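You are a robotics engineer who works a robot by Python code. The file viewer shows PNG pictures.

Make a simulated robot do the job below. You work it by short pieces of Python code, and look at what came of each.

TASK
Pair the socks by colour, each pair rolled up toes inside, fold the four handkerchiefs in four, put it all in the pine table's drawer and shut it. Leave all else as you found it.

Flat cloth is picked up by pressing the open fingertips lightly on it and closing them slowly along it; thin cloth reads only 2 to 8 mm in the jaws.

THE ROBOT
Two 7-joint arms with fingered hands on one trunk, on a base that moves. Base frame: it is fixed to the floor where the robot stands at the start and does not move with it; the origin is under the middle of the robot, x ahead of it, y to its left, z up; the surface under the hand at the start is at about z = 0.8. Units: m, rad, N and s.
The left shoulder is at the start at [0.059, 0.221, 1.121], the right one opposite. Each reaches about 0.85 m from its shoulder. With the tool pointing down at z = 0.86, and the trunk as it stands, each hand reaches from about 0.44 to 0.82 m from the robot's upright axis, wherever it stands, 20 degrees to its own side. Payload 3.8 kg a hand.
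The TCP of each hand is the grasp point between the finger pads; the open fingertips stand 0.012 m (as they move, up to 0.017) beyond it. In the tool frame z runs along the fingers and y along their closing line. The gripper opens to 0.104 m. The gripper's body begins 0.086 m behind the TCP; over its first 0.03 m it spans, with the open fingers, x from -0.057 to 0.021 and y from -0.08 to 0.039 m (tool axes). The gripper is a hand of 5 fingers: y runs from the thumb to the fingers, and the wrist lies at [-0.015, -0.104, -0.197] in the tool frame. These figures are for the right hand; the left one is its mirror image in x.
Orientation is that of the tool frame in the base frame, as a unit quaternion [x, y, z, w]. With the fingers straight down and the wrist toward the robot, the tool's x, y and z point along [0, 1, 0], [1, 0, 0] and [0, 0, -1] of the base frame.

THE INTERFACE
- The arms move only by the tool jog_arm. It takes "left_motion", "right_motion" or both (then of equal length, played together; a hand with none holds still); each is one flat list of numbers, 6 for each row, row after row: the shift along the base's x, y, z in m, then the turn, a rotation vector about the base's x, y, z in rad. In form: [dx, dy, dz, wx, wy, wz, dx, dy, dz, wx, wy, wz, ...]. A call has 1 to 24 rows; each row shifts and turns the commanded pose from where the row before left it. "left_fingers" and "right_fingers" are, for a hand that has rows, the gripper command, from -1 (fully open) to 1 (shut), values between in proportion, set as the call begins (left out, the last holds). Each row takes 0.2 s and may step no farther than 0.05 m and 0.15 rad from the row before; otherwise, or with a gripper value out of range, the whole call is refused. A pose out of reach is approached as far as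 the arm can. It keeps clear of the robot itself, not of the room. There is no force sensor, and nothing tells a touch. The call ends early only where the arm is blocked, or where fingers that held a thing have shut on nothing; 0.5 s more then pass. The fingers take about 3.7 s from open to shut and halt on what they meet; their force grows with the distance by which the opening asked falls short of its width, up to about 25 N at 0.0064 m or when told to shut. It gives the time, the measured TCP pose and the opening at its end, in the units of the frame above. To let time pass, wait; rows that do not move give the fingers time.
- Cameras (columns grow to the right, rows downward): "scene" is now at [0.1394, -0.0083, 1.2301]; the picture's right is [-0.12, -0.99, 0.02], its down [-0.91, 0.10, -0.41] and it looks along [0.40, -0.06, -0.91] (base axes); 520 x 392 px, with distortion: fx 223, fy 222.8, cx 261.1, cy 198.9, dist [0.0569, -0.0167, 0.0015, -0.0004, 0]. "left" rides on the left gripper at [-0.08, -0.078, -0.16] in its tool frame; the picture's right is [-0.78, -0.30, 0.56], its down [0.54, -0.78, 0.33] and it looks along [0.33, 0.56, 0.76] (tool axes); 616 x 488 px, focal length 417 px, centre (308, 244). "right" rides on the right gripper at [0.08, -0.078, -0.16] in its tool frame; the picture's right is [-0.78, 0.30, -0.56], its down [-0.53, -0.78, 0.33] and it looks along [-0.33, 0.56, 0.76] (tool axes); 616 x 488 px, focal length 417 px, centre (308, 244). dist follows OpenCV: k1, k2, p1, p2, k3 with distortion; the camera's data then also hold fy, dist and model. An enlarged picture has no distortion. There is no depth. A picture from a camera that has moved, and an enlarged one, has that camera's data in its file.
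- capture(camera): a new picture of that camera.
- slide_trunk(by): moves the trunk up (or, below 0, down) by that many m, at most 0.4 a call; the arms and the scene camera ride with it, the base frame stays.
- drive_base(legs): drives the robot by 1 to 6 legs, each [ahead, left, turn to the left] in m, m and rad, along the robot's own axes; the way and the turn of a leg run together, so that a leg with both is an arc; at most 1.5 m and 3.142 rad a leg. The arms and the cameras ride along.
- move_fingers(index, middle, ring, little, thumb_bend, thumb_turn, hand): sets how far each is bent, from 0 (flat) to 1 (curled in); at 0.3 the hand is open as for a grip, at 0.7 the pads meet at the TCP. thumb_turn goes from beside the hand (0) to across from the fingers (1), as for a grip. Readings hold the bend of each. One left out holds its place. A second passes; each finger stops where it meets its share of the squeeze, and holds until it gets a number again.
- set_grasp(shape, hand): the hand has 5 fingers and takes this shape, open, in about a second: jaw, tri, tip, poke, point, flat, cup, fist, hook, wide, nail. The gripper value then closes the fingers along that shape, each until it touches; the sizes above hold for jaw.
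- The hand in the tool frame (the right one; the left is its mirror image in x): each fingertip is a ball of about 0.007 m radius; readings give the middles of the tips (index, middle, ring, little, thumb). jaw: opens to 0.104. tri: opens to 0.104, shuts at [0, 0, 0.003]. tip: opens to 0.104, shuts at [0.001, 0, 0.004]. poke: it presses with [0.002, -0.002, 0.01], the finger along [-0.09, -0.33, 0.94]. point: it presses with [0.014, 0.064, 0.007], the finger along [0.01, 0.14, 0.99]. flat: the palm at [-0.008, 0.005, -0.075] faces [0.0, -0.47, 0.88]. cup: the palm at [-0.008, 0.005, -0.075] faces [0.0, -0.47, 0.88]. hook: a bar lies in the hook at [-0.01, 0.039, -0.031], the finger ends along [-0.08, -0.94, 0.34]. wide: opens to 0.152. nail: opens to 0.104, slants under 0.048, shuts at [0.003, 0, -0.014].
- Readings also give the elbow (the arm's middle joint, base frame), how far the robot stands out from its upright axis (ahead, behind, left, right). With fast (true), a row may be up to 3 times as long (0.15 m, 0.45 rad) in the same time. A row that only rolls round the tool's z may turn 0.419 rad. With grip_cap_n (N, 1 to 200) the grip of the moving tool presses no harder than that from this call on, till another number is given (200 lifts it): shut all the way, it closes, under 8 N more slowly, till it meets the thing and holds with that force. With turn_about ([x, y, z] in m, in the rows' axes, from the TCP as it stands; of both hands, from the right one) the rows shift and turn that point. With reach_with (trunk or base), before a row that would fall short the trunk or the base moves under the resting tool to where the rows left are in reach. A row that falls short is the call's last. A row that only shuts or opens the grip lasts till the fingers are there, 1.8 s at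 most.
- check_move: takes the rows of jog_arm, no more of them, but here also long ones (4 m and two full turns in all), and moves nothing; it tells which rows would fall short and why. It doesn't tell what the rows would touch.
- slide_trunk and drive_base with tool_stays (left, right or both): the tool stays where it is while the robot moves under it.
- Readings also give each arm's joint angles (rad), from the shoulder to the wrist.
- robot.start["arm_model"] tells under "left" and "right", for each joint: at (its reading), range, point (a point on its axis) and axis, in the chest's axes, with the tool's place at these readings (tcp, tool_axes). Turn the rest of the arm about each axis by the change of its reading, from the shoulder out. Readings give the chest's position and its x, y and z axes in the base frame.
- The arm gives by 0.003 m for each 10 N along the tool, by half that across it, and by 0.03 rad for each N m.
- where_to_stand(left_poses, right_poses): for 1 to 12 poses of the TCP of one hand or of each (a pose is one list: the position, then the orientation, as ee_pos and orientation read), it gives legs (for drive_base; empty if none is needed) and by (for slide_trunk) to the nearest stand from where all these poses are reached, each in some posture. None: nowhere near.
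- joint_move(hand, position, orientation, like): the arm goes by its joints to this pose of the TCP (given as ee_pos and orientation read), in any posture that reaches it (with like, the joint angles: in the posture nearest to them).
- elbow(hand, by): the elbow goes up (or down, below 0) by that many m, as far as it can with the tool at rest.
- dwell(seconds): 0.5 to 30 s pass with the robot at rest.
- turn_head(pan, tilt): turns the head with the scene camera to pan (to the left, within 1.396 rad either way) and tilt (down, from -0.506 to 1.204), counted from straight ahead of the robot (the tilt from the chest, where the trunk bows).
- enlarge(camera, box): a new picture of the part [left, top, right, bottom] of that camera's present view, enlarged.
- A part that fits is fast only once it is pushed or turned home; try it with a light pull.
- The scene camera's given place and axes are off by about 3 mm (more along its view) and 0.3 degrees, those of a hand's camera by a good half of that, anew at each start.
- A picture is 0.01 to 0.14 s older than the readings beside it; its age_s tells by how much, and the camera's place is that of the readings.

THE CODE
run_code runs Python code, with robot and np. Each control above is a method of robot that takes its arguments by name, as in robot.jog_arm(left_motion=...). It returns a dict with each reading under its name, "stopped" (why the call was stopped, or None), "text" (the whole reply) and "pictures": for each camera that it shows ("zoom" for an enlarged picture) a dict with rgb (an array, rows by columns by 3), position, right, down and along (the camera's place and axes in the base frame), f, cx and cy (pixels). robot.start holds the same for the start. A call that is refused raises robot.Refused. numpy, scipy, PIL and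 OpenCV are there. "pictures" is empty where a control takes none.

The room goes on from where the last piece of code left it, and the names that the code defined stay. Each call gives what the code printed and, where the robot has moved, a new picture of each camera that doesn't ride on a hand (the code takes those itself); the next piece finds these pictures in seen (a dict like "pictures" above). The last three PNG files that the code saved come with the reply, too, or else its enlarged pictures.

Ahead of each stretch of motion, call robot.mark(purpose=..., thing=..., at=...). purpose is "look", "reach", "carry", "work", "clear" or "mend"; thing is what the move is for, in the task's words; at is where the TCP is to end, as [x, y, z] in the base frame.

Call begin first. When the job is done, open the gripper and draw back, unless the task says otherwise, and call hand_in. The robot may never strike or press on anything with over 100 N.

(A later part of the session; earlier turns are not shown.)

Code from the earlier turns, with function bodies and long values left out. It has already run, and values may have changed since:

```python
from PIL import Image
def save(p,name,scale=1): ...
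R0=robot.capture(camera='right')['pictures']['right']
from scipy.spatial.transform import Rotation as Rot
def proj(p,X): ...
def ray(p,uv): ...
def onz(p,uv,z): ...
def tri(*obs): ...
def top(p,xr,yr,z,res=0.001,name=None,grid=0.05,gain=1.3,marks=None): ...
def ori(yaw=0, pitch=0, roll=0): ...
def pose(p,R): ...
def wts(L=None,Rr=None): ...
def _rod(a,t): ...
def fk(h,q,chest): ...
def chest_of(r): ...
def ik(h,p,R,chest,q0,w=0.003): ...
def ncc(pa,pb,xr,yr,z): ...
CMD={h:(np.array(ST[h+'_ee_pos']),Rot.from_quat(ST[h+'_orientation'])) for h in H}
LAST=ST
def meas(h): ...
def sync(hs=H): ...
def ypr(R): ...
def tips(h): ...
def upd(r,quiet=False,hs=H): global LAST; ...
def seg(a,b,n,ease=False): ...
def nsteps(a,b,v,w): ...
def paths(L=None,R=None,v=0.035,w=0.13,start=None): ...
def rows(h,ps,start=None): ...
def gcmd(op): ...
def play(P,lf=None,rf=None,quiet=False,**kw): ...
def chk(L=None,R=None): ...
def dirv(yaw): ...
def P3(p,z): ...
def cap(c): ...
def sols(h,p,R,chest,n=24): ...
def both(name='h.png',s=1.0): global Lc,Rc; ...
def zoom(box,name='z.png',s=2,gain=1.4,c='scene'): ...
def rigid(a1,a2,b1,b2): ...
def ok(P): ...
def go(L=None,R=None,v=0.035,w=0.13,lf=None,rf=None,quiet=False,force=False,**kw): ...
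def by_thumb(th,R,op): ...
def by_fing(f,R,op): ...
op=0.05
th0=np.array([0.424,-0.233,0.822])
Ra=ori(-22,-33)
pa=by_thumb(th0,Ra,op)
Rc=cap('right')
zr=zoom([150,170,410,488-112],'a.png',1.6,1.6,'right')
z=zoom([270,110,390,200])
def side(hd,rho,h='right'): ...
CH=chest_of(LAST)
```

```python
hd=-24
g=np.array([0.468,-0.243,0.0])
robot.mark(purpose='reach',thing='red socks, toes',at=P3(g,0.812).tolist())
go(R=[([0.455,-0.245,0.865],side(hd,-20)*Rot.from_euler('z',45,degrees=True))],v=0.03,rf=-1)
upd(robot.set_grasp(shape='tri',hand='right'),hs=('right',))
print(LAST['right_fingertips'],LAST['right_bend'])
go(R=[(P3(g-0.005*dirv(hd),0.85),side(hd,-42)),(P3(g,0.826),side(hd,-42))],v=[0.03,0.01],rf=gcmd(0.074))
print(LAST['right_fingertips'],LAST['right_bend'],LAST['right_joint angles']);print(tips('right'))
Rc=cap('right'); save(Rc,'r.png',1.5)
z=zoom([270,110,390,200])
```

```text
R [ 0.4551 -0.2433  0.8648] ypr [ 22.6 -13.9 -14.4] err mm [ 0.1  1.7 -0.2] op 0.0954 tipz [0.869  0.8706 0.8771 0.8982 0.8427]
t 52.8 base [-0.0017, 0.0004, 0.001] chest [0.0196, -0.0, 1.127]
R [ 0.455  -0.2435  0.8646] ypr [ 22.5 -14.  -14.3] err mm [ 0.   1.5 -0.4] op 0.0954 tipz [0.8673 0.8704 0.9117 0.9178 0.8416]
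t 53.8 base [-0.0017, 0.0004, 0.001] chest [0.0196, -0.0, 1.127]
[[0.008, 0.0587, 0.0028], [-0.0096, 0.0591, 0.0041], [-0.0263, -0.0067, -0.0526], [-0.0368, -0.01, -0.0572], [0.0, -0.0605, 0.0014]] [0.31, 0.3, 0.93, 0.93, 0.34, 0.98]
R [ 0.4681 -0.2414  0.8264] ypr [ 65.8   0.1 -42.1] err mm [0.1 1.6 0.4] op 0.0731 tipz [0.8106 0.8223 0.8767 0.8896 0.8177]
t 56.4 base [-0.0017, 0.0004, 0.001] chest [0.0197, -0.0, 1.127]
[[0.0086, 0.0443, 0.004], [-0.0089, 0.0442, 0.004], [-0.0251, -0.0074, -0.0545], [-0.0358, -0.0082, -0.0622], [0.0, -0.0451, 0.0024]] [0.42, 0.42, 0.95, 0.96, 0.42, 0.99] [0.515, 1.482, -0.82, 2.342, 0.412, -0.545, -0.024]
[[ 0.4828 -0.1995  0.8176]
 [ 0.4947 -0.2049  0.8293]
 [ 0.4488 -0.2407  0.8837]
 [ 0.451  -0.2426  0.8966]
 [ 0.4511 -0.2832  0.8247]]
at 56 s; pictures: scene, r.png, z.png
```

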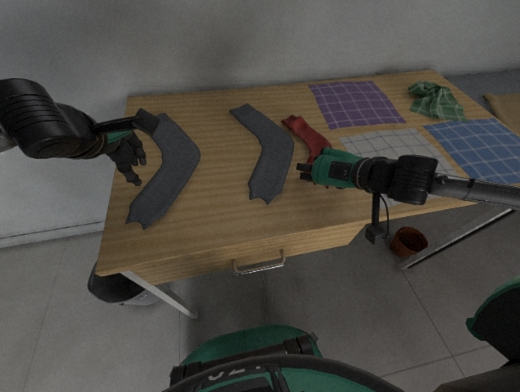

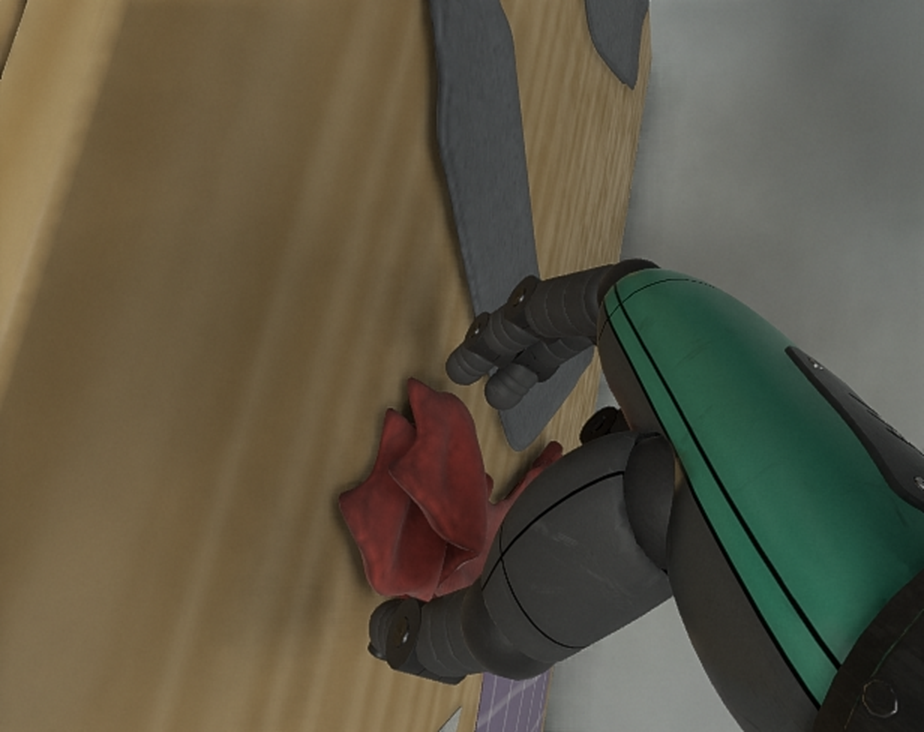

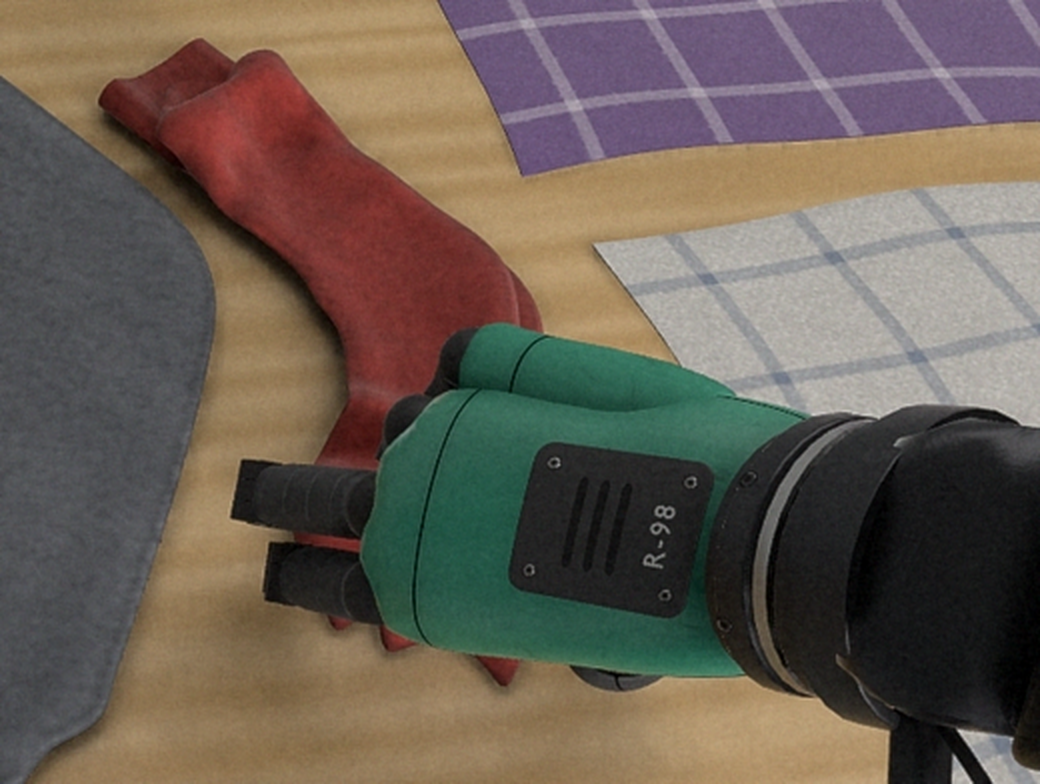

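```python
g=np.array([0.471,-0.2455,0.0])
Rg=Rot.from_rotvec(dirv(hd)*np.radians(4))*side(hd,-42)
go(R=[(P3(g,0.8155),Rg)],v=0.004)
print(tips('right'))
zr=zoom([190,210,410,470-86],'a.png',1.3,1.6,'right')
```

```text
R [ 0.471  -0.2439  0.8158] ypr [ 65.8  -3.7 -41.8] err mm [0.  1.6 0.3] op 0.0731 tipz [0.803  0.8146 0.8655 0.8783 0.8041]
t 58.0 base [-0.0017, 0.0004, 0.001] chest [0.0196, -0.0, 1.127]
[[ 0.4859 -0.2015  0.81  ]
 [ 0.4975 -0.2077  0.8216]
 [ 0.4504 -0.2468  0.8725]
 [ 0.4523 -0.2495  0.8853]
 [ 0.4541 -0.2855  0.8111]]
at 58 s; pictures: scene, a.png
```

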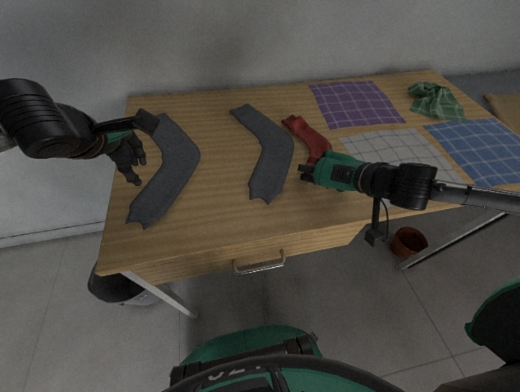

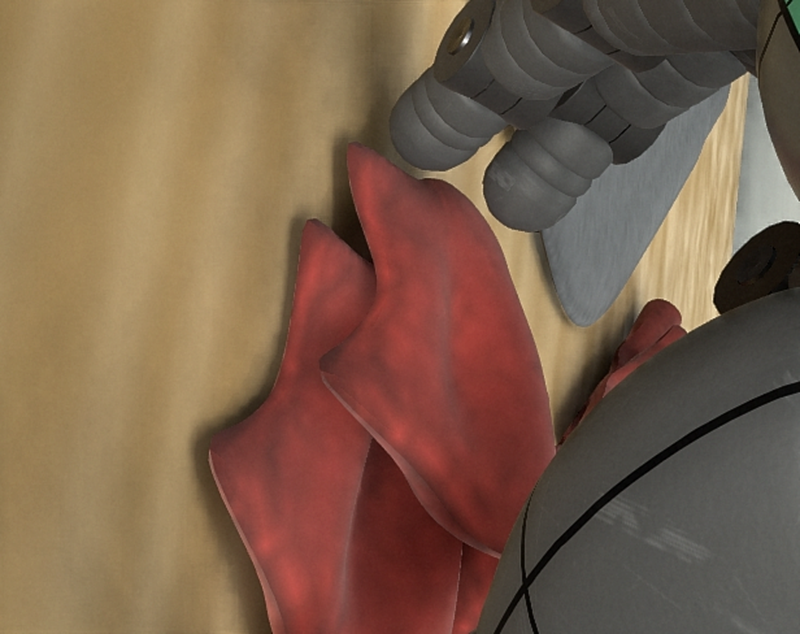

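```python
a=(P3(g,0.8138),Rg); b=(P3(g,0.8155),Rg)
play({'right':[a]*5+seg(a,b,8)+[b]*2},rf=1)
print(tips('right'),LAST['right_bend'])
zr=zoom([170,210,430,416],'a.png',1.5,1.6,'right')
```

```text
R [ 0.4716 -0.2439  0.8182] ypr [ 65.9  -4.2 -41.9] err mm [0.6 1.6 2.7] op 0.0 tipz [0.8028 0.8129 0.869  0.8806 0.8075]
t 61.5 base [-0.0017, 0.0004, 0.001] chest [0.0194, 0.0003, 1.127]
[[ 0.4692 -0.2387  0.8098]
 [ 0.4811 -0.2459  0.8199]
 [ 0.4505 -0.2461  0.876 ]
 [ 0.4525 -0.25    0.8876]
 [ 0.4698 -0.2565  0.8145]] [0.68, 0.71, 0.95, 0.96, 0.7, 1.0]
at 62 s; pictures: scene, a.png
```

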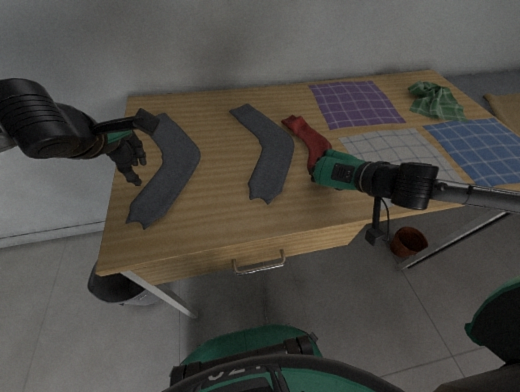

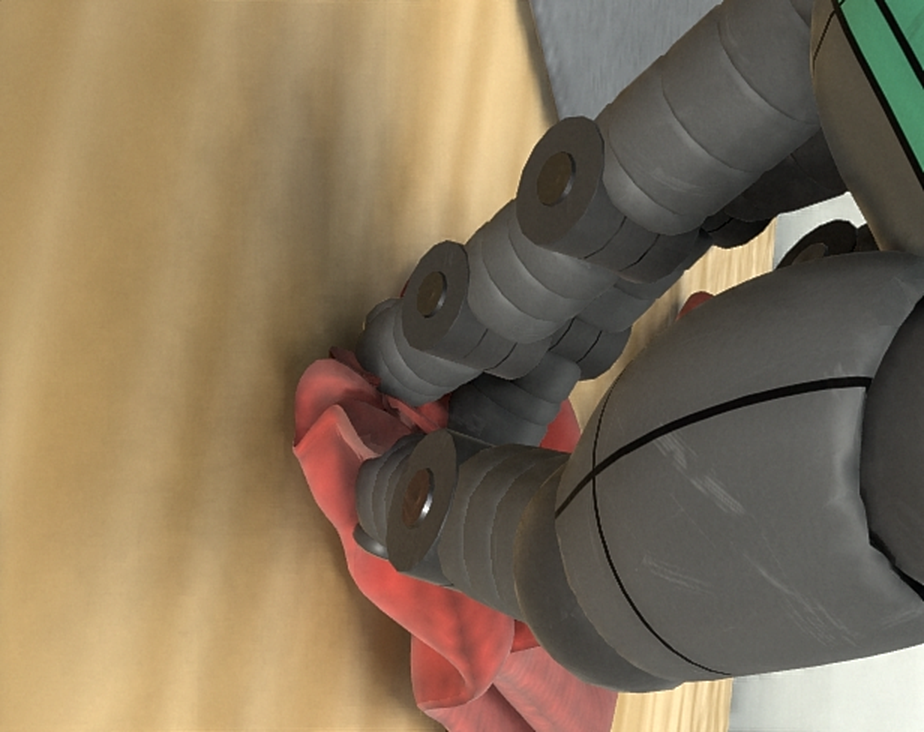

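```python
robot.mark(purpose='work',thing='red socks, roll',at=P3(g+0.06*dirv(hd),0.835).tolist())
go(R=[(P3(g+0.002*dirv(hd),0.832),side(hd,-28)),(P3(g+0.018*dirv(hd),0.85),side(hd,8))],w=0.09)
Rc=cap('right'); save(Rc,'r.png',1.5)
z=zoom([270,110,390,200])
```

```text
R [ 0.4877 -0.2511  0.8512] ypr [66.1  0.2  8.2] err mm [0.3 1.7 1.2] op 0.0 tipz [0.8405 0.8397 0.9065 0.909  0.8413]
t 64.2 base [-0.0017, 0.0004, 0.001] chest [0.0198, -0.0001, 1.1265]
at 64 s; pictures: scene, r.png, z.png
```

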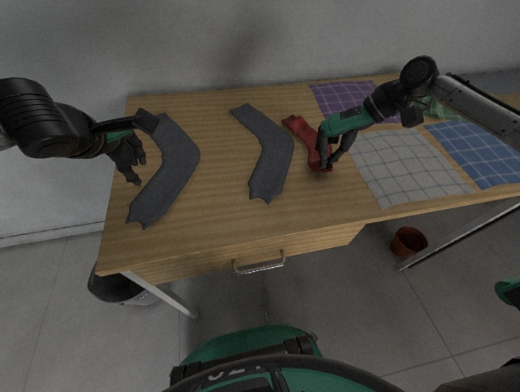

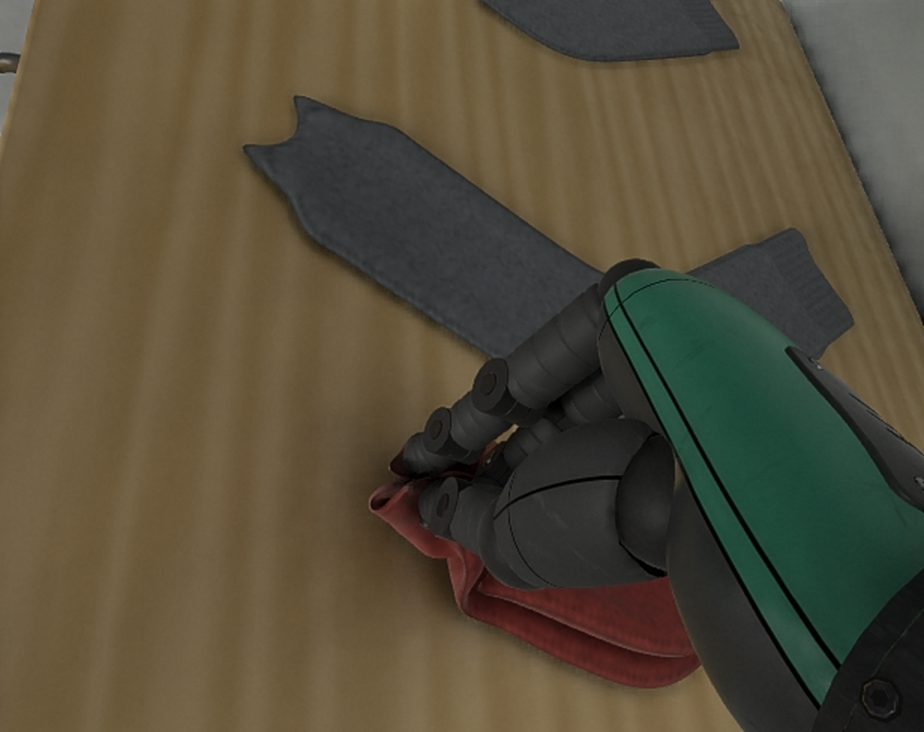

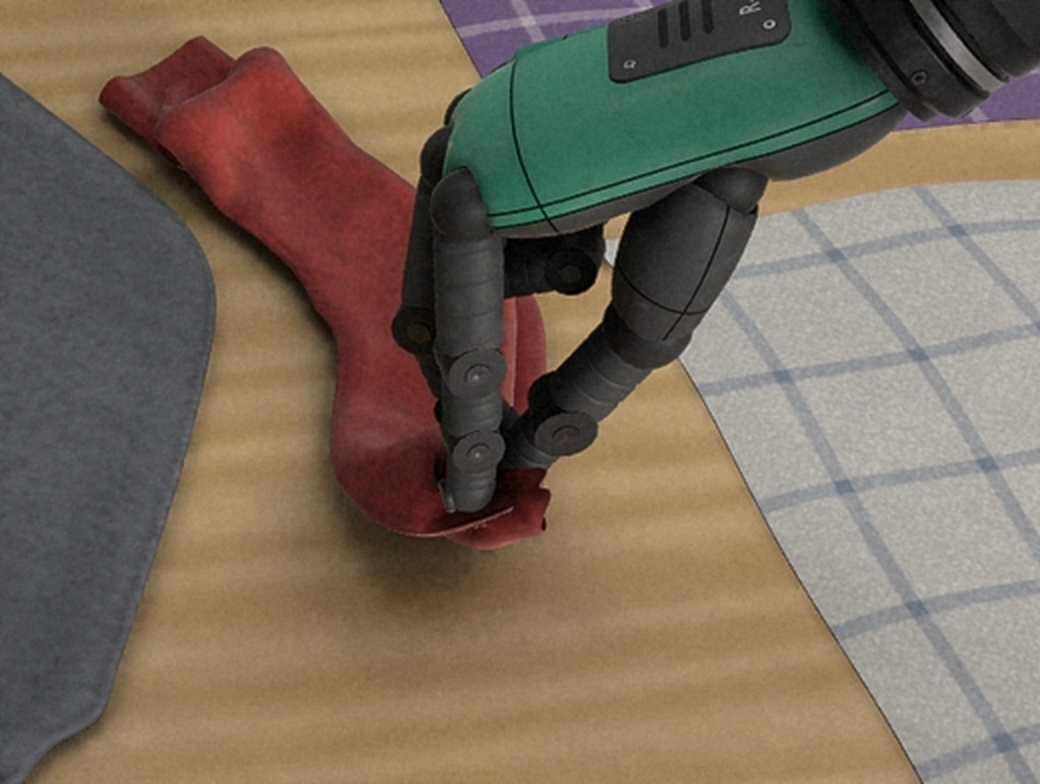

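```python
go(R=[(P3(g+0.042*dirv(hd),0.85),side(hd,35)),(P3(g+0.06*dirv(hd),0.833),side(hd,52))],w=0.09)
print(tips('right'),LAST['right_joint angles'])
Rc=cap('right'); zr=zoom([170,210,430,416],'a.png',1.5,1.6,'right')
z=zoom([270,110,390,200])
```

```text
CHECK: right hand would fall short: row 10 (row 10: the arm is stretched; short by 0.006 m and 0.052 rad; the last pose is in reach with the trunk moved by -0.1 m; with reach_with the robot looks for a place from which the rows are in reach)
Traceback (most recent call last):
  File "code31", line 1, in <module>
    go(R=[(P3(g+0.042*dirv(hd),0.85),side(hd,35)),(P3(g+0.06*dirv(hd),0.833),side(hd,52))],w=0.09)
    ~~^^^^^^^^^^^^^^^^^^^^^^^^^^^^^^^^^^^^^^^^^^^^^^^^^^^^^^^^^^^^^^^^^^^^^^^^^^^^^^^^^^^^^^^^^^^^
  File "code16", line 12, in go
    if not force and not ok(P): raise RuntimeError('out of reach')
                                ^^^^^^^^^^^^^^^^^^^^^^^^^^^^^^^^^^
RuntimeError: out of reach
at 64 s; pictures: scene
```

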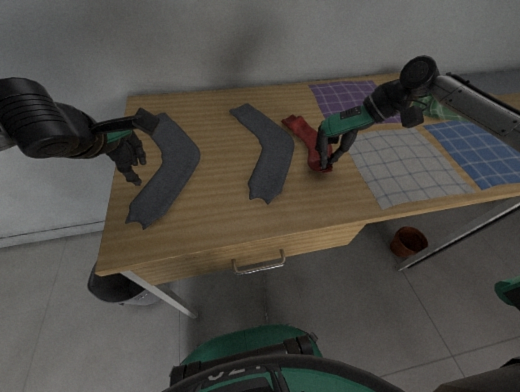

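```python
go(R=[(P3(g+0.042*dirv(hd),0.85),side(hd,32)),(P3(g+0.06*dirv(hd),0.833),side(hd,45))],w=0.09)
print(tips('right'),LAST['right_joint angles'])
Rc=cap('right'); zr=zoom([170,210,430,416],'a.png',1.5,1.6,'right')
z=zoom([270,110,390,200])
```

```text
R [ 0.5269 -0.2688  0.8343] ypr [65.9  0.  45.1] err mm [1.1 1.1 1.3] op 0.0 tipz [0.8307 0.82   0.8565 0.8509 0.8252]
t 66.5 base [-0.0017, 0.0004, 0.001] chest [0.0196, -0.0003, 1.1265]
[[ 0.5187 -0.2605  0.8377]
 [ 0.5289 -0.2748  0.827 ]
 [ 0.5844 -0.2987  0.8635]
 [ 0.5945 -0.3049  0.8579]
 [ 0.5214 -0.2738  0.8322]] [1.325, 0.524, -0.918, 0.433, 1.899, -1.88, -0.969]
at 67 s; pictures: scene, a.png, z.png
```

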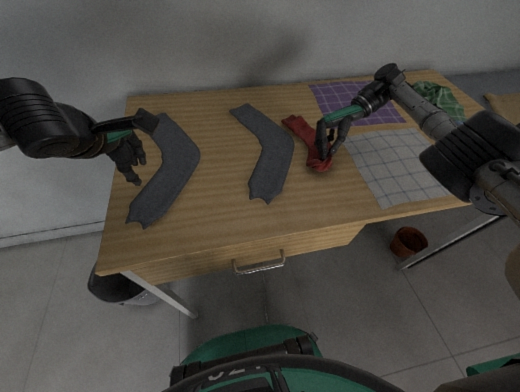

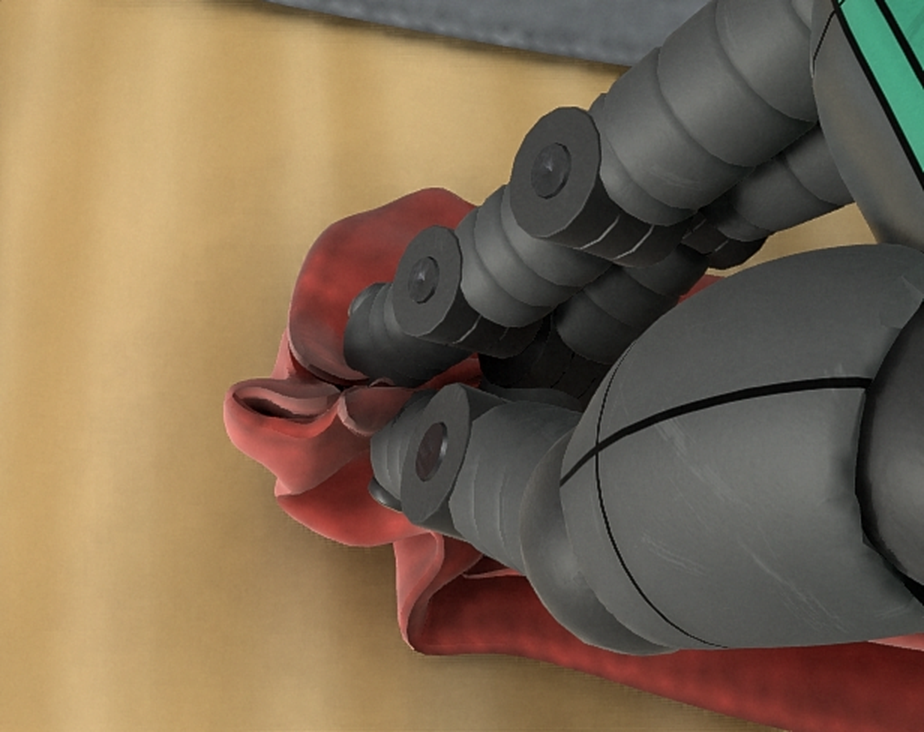

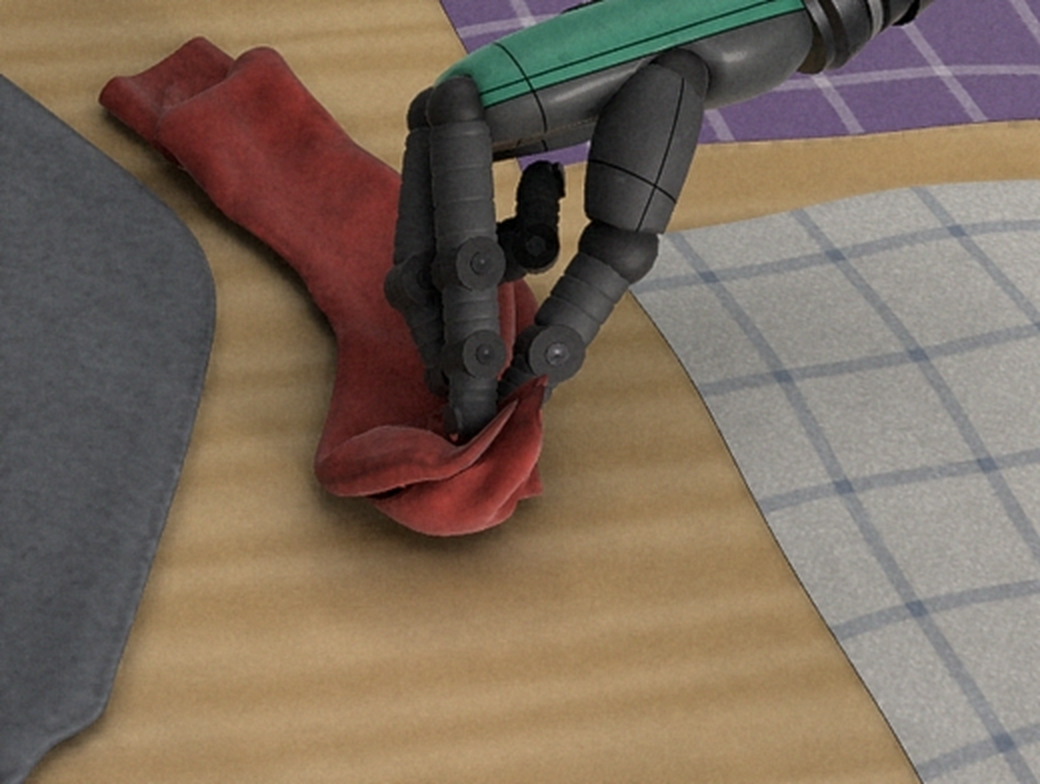

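```python
robot.mark(purpose='work',thing='red socks, roll',at=P3(g+0.08*dirv(hd),0.83).tolist())
r=robot.drive_base(legs=[[0.07,-0.04,0]],tool_stays='right'); upd(r); sync(('left',))
print(r['stands out'],r['right_joint angles'])
go(R=[(P3(g+0.072*dirv(hd),0.836),side(hd,58)),(P3(g+0.082*dirv(hd),0.828),side(hd,68))],w=0.09)
print(tips('right'),LAST['right_joint angles'])
Rc=cap('right'); zr=zoom([170,210,430,416],'a.png',1.5,1.6,'right')
def zat(p,wd=120,name='z.png',s=2,gain=1.4):
    c=cap('scene'); u,v=proj(c,np.array(p,float)); hh=wd*392/520
    l=np.clip(u-wd/2,0,520-wd); t=np.clip(v-hh/2,0,392-hh)
    return zoom([l,t,l+wd,t+hh],name,s,gain)
z=zat([0.56,-0.27,0.82],100)
```

```text
L [0.5714 0.1215 0.8802] ypr [ 0.   0.  -0.3] err mm [ 71.4 -38.5   0.2] op 0.0394 tipz [0.8689 0.8693 0.8729 0.8854 0.8702]
R [ 0.5266 -0.2662  0.8346] ypr [66.  -0.  45.1] err mm [0.8 3.7 1.6] op 0.0 tipz [0.831  0.8196 0.8568 0.8512 0.8258]
t 69.6 base [0.0728, -0.0404, 0.004] chest [0.09, -0.0384, 1.1269]
[0.6, 0.37, 0.53, 0.5] [0.997, 0.852, -0.841, 1.223, 2.059, -1.648, -0.653]
R [ 0.5477 -0.2755  0.8319] ypr [66.  -0.2 67.3] err mm [1.8 3.4 3.9] op 0.0 tipz [0.8328 0.816  0.8275 0.8193 0.8254]
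t 72.4 base [0.0728, -0.0404, 0.004] chest [0.089, -0.0385, 1.1279]
[[ 0.5419 -0.2668  0.8398]
 [ 0.5475 -0.2817  0.823 ]
 [ 0.611  -0.3079  0.8345]
 [ 0.6187 -0.3131  0.8263]
 [ 0.5429 -0.2789  0.8324]] [1.377, 0.436, -1.784, 0.25, 2.815, -2.009, -0.909]
at 73 s; pictures: scene, a.png, z.png
```

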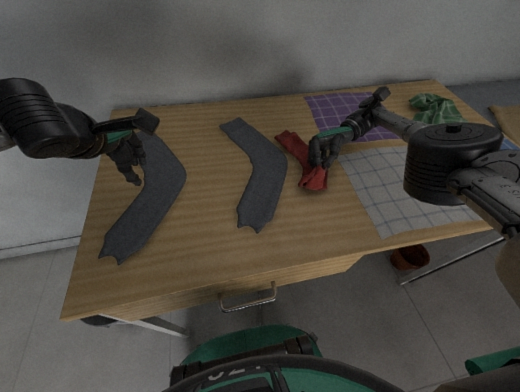

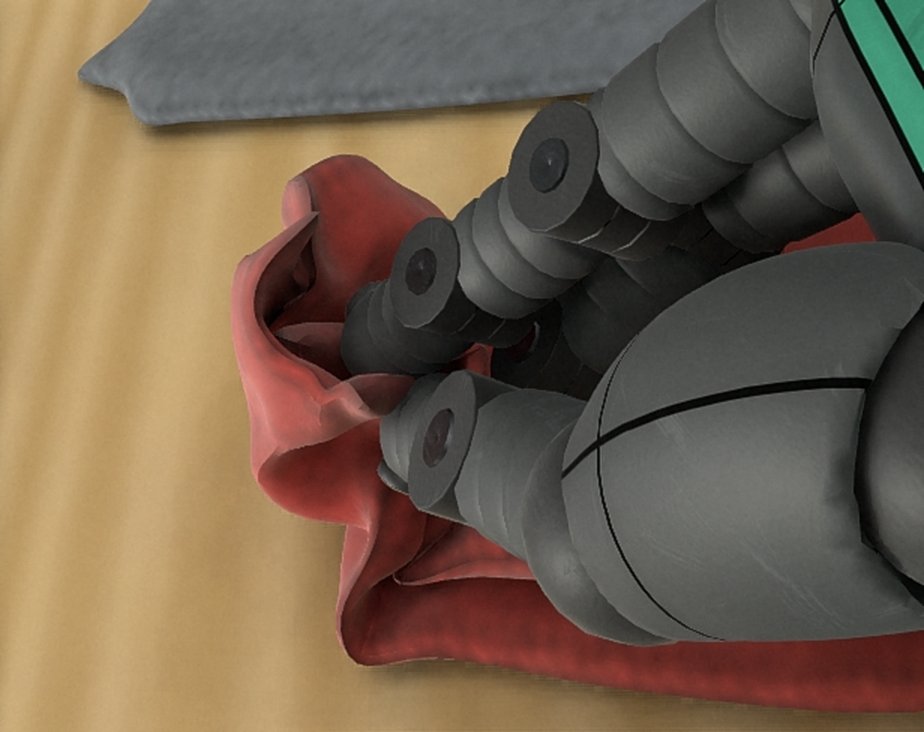

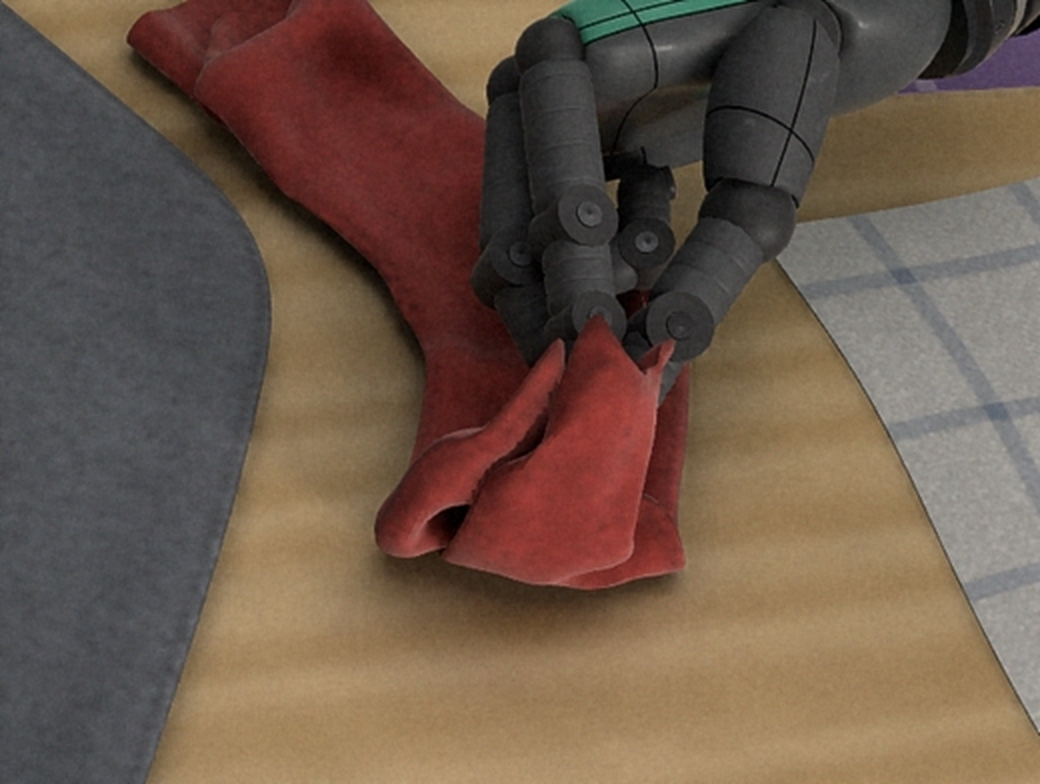

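```python
robot.mark(purpose='clear',thing='red socks',at=P3(g+0.08*dirv(hd),0.88).tolist())
CMD['right']=(CMD['right'][0],CMD['right'][1])
a=(P3(g+0.083*dirv(hd),0.832),side(hd,62))
play({'right':[a]*5},rf=gcmd(0.03))
go(R=[(P3(g+0.097*dirv(hd),0.85),side(hd,45)),(P3(g+0.075*dirv(hd),0.885),side(hd,10))],w=0.12,v=0.02,rf=gcmd(0.08))
Rc=cap('right'); save(Rc,'r.png',1.5)
z=zat([0.56,-0.27,0.82],100)
```

```text
R [ 0.5477 -0.276   0.8333] ypr [65.9 -0.2 62.2] err mm [0.9 3.3 1.3] op 0.0299 tipz [0.832  0.8166 0.8293 0.8241 0.8248]
t 74.6 base [0.0727, -0.0404, 0.004] chest [0.09, -0.0387, 1.1269]
R [ 0.5401 -0.2728  0.8857] ypr [66.  -0.3 10.2] err mm [0.6 3.2 0.7] op 0.0812 tipz [0.8766 0.8734 0.9277 0.9335 0.8755]
t 77.5 base [0.0727, -0.0404, 0.004] chest [0.0899, -0.0386, 1.1278]
at 78 s; pictures: scene, r.png, z.png
```

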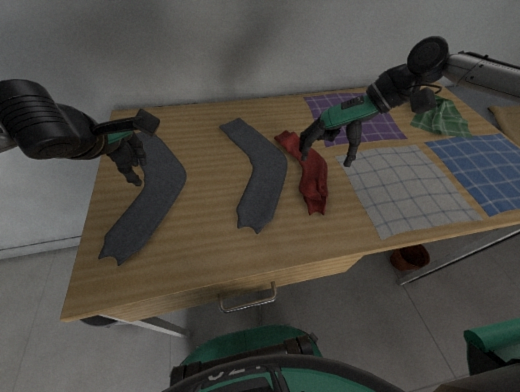

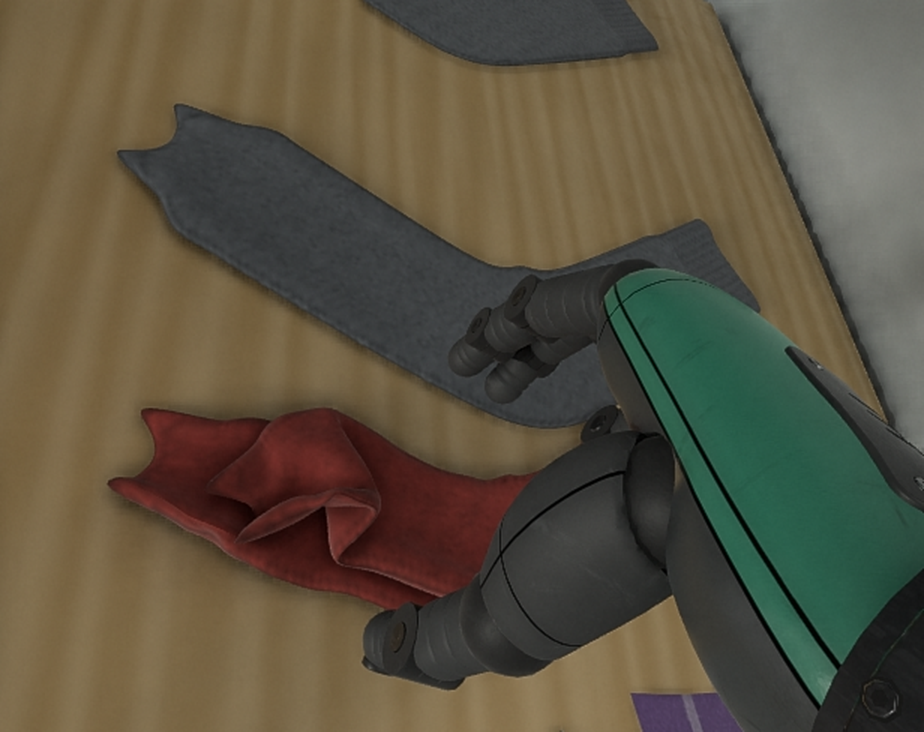

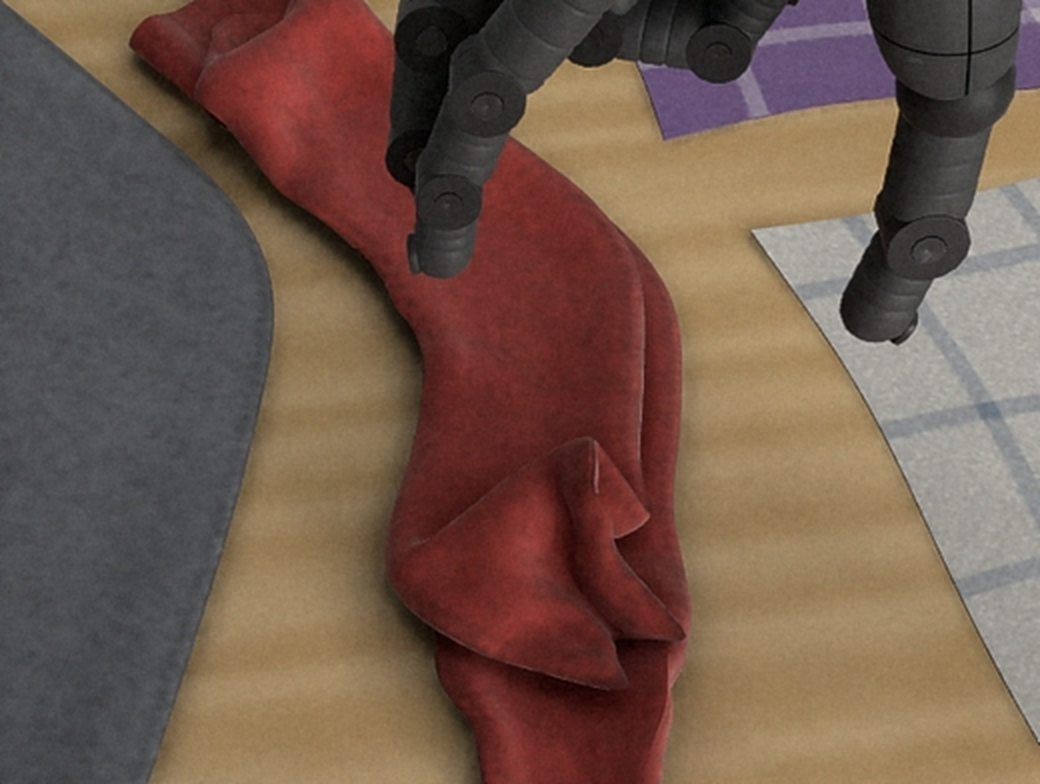

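```python
Rprev=Rc; zprev=z
robot.mark(purpose='mend',thing='red sock, bunched toe',at=[0.51,-0.265,0.87])
go(R=[([0.505,-0.262,0.875],ori(hd,0))],rf=gcmd(0.05))
Rc=cap('right'); zr=zoom([150,190,410,396],'a.png',1.6,1.6,'right')
z=zat([0.52,-0.27,0.82],100)
zp=top(Rprev,(0.42,0.62),(-0.34,-0.19),0.806,res=0.0003,gain=1.8,grid=0.02);zq=top(Rc,(0.42,0.62),(-0.34,-0.19),0.806,res=0.0003,gain=1.8,grid=0.02)
Image.fromarray(np.hstack([zp,zq])).save('t0.png')
```

```text
R [ 0.5048 -0.2588  0.8753] ypr [-24.1  -0.1   0.4] err mm [-0.2  3.2  0.3] op 0.049 tipz [0.8645 0.8643 0.9225 0.9299 0.8653]
t 80.5 base [0.0728, -0.0404, 0.004] chest [0.0903, -0.0382, 1.1266]
at 80 s; pictures: scene, a.png, z.png, t0.png
```

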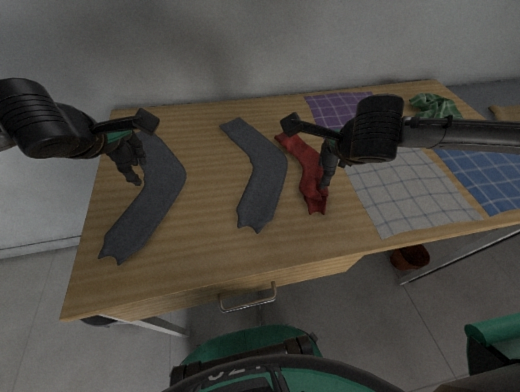

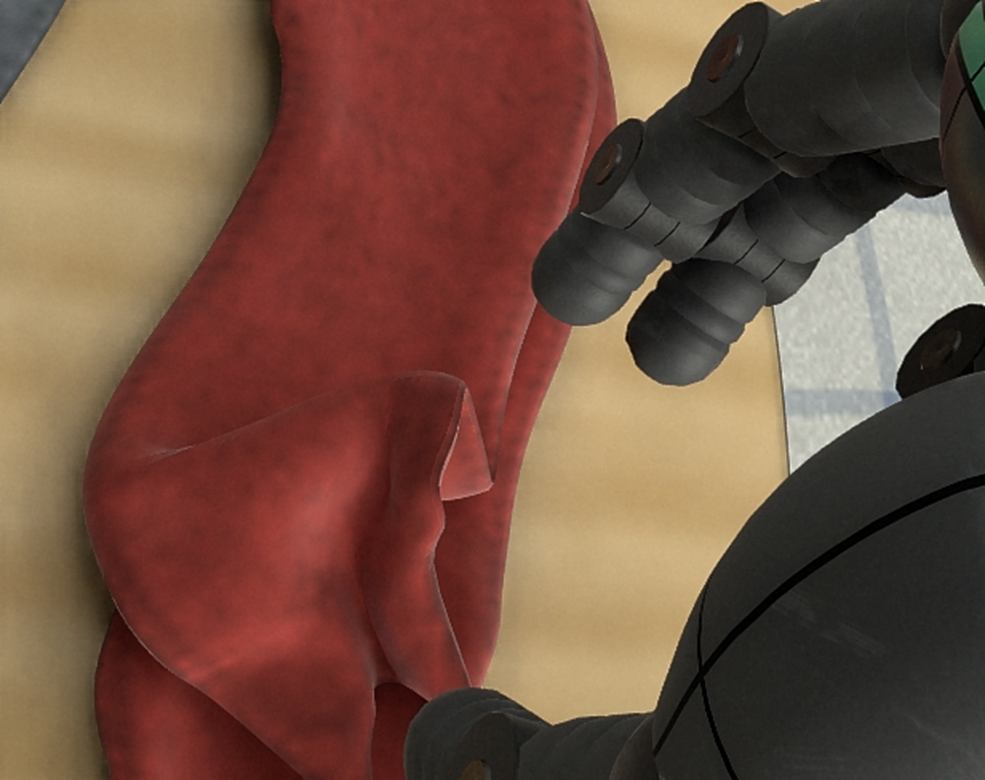

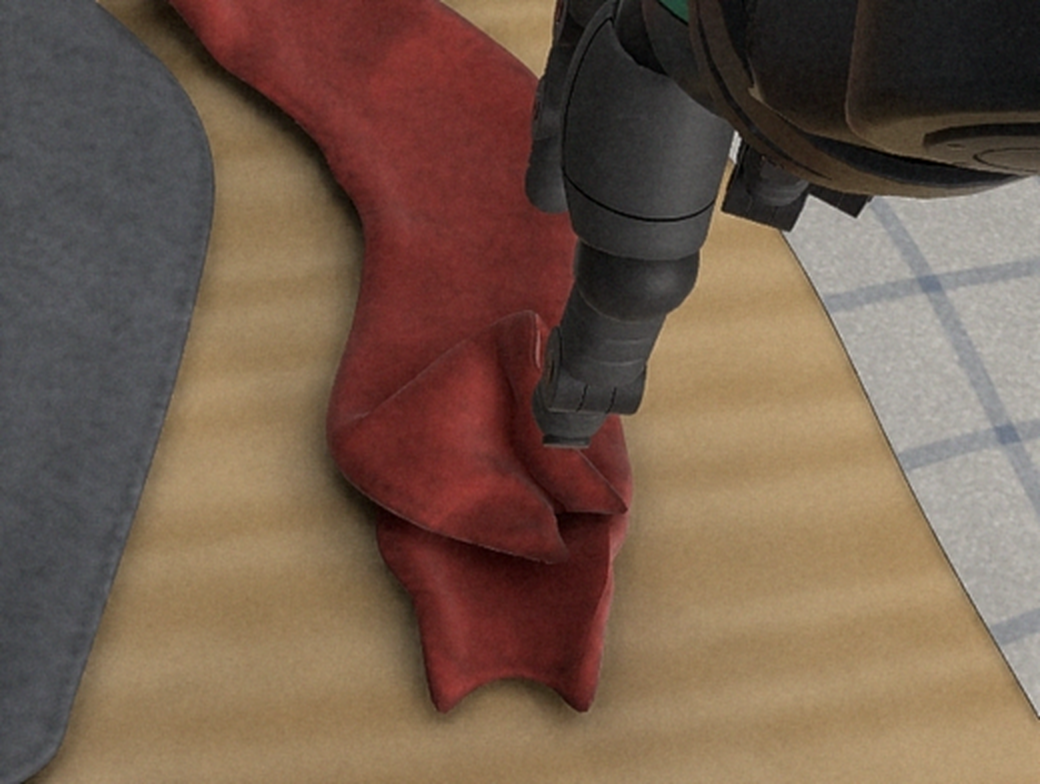

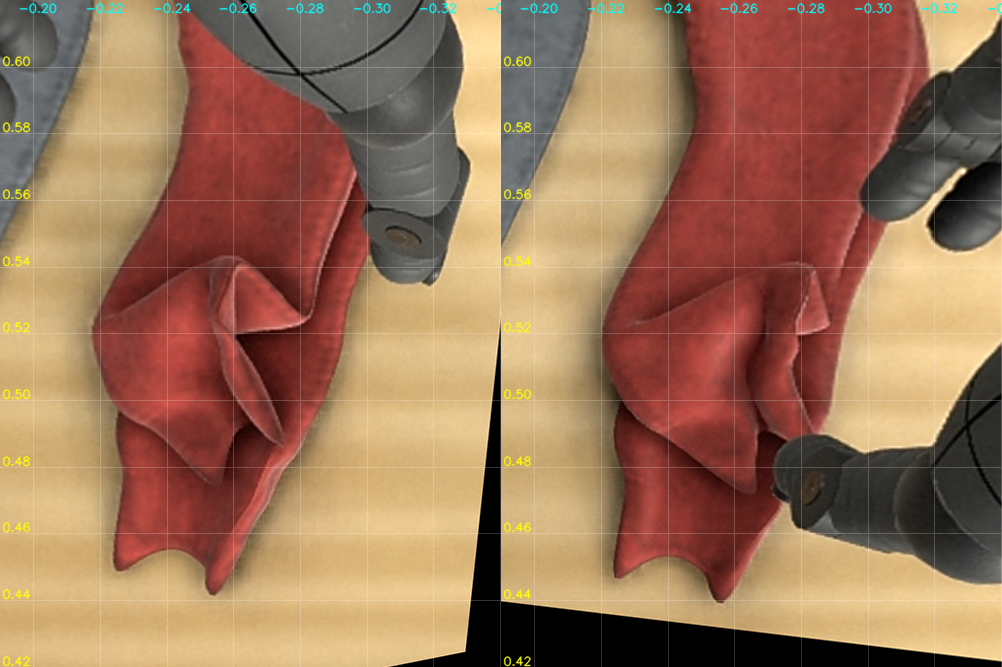

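```python
sync(('right',))
hd=-21
c=np.array([0.499,-0.2585,0])
robot.mark(purpose='reach',thing='red socks, toes',at=P3(c,0.813).tolist())
go(R=[(P3(c,0.84),ori(hd)),(P3(c,0.8135),ori(hd,-1))],v=[0.015,0.007],rf=gcmd(0.042))
zr=zoom([170,210,430,416],'a.png',1.3,1.6,'right')
```

```text
R [ 0.5    -0.258   0.8159] ypr [-20.9  -1.5  -0.3] err mm [1.  0.5 2.4] op 0.0418 tipz [0.806  0.8058 0.8632 0.871  0.8044]
t 82.3 base [0.0727, -0.0404, 0.004] chest [0.0889, -0.0383, 1.1275]
at 82 s; pictures: scene, a.png
```

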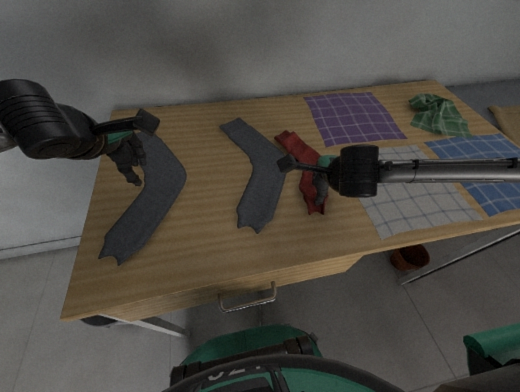

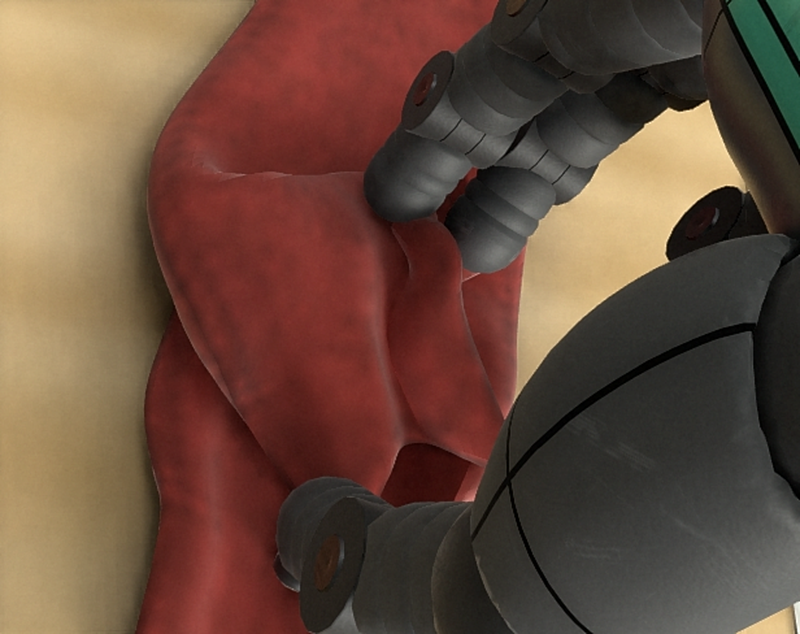

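```python
c2=c+0.016*dirv(hd)+0.003*dirv(hd+90)
b=(P3(c2,0.8145),ori(hd,0))
play({'right':seg(CMD['right'],b,8)+[b]*2},rf=1)
print(tips('right'))
zr=zoom([170,210,430,416],'a.png',1.3,1.6,'right')
robot.mark(purpose='work',thing='red socks, roll',at=P3(c2,0.85).tolist())
go(R=[(P3(c2+0.012*dirv(hd),0.848),ori(hd,-15))],v=0.008)
zr=zoom([170,210,430,416],'b.png',1.3,1.6,'right')
z=zat([0.52,-0.27,0.82],100)
```

```text
R [ 0.5157 -0.2616  0.8171] ypr [-21.1  -0.2  -0.4] err mm [ 0.7 -0.2  2.6] op 0.0 tipz [0.806  0.8067 0.8708 0.8775 0.8061]
t 84.8 base [0.0727, -0.0404, 0.004] chest [0.0891, -0.0384, 1.1274]
[[ 0.5205 -0.2542  0.813 ]
 [ 0.515  -0.2697  0.8137]
 [ 0.5009 -0.2806  0.8778]
 [ 0.4955 -0.2922  0.8845]
 [ 0.5058 -0.2588  0.8131]]
R [ 0.526  -0.2657  0.8478] ypr [-20.7 -14.9  -0.1] err mm [-0.2  0.  -0.2] op 0.0 tipz [0.8375 0.8381 0.9035 0.9082 0.8354]
t 86.2 base [0.0727, -0.0404, 0.004] chest [0.0899, -0.0386, 1.1275]
at 86 s; pictures: scene, a.png, b.png, z.png
```

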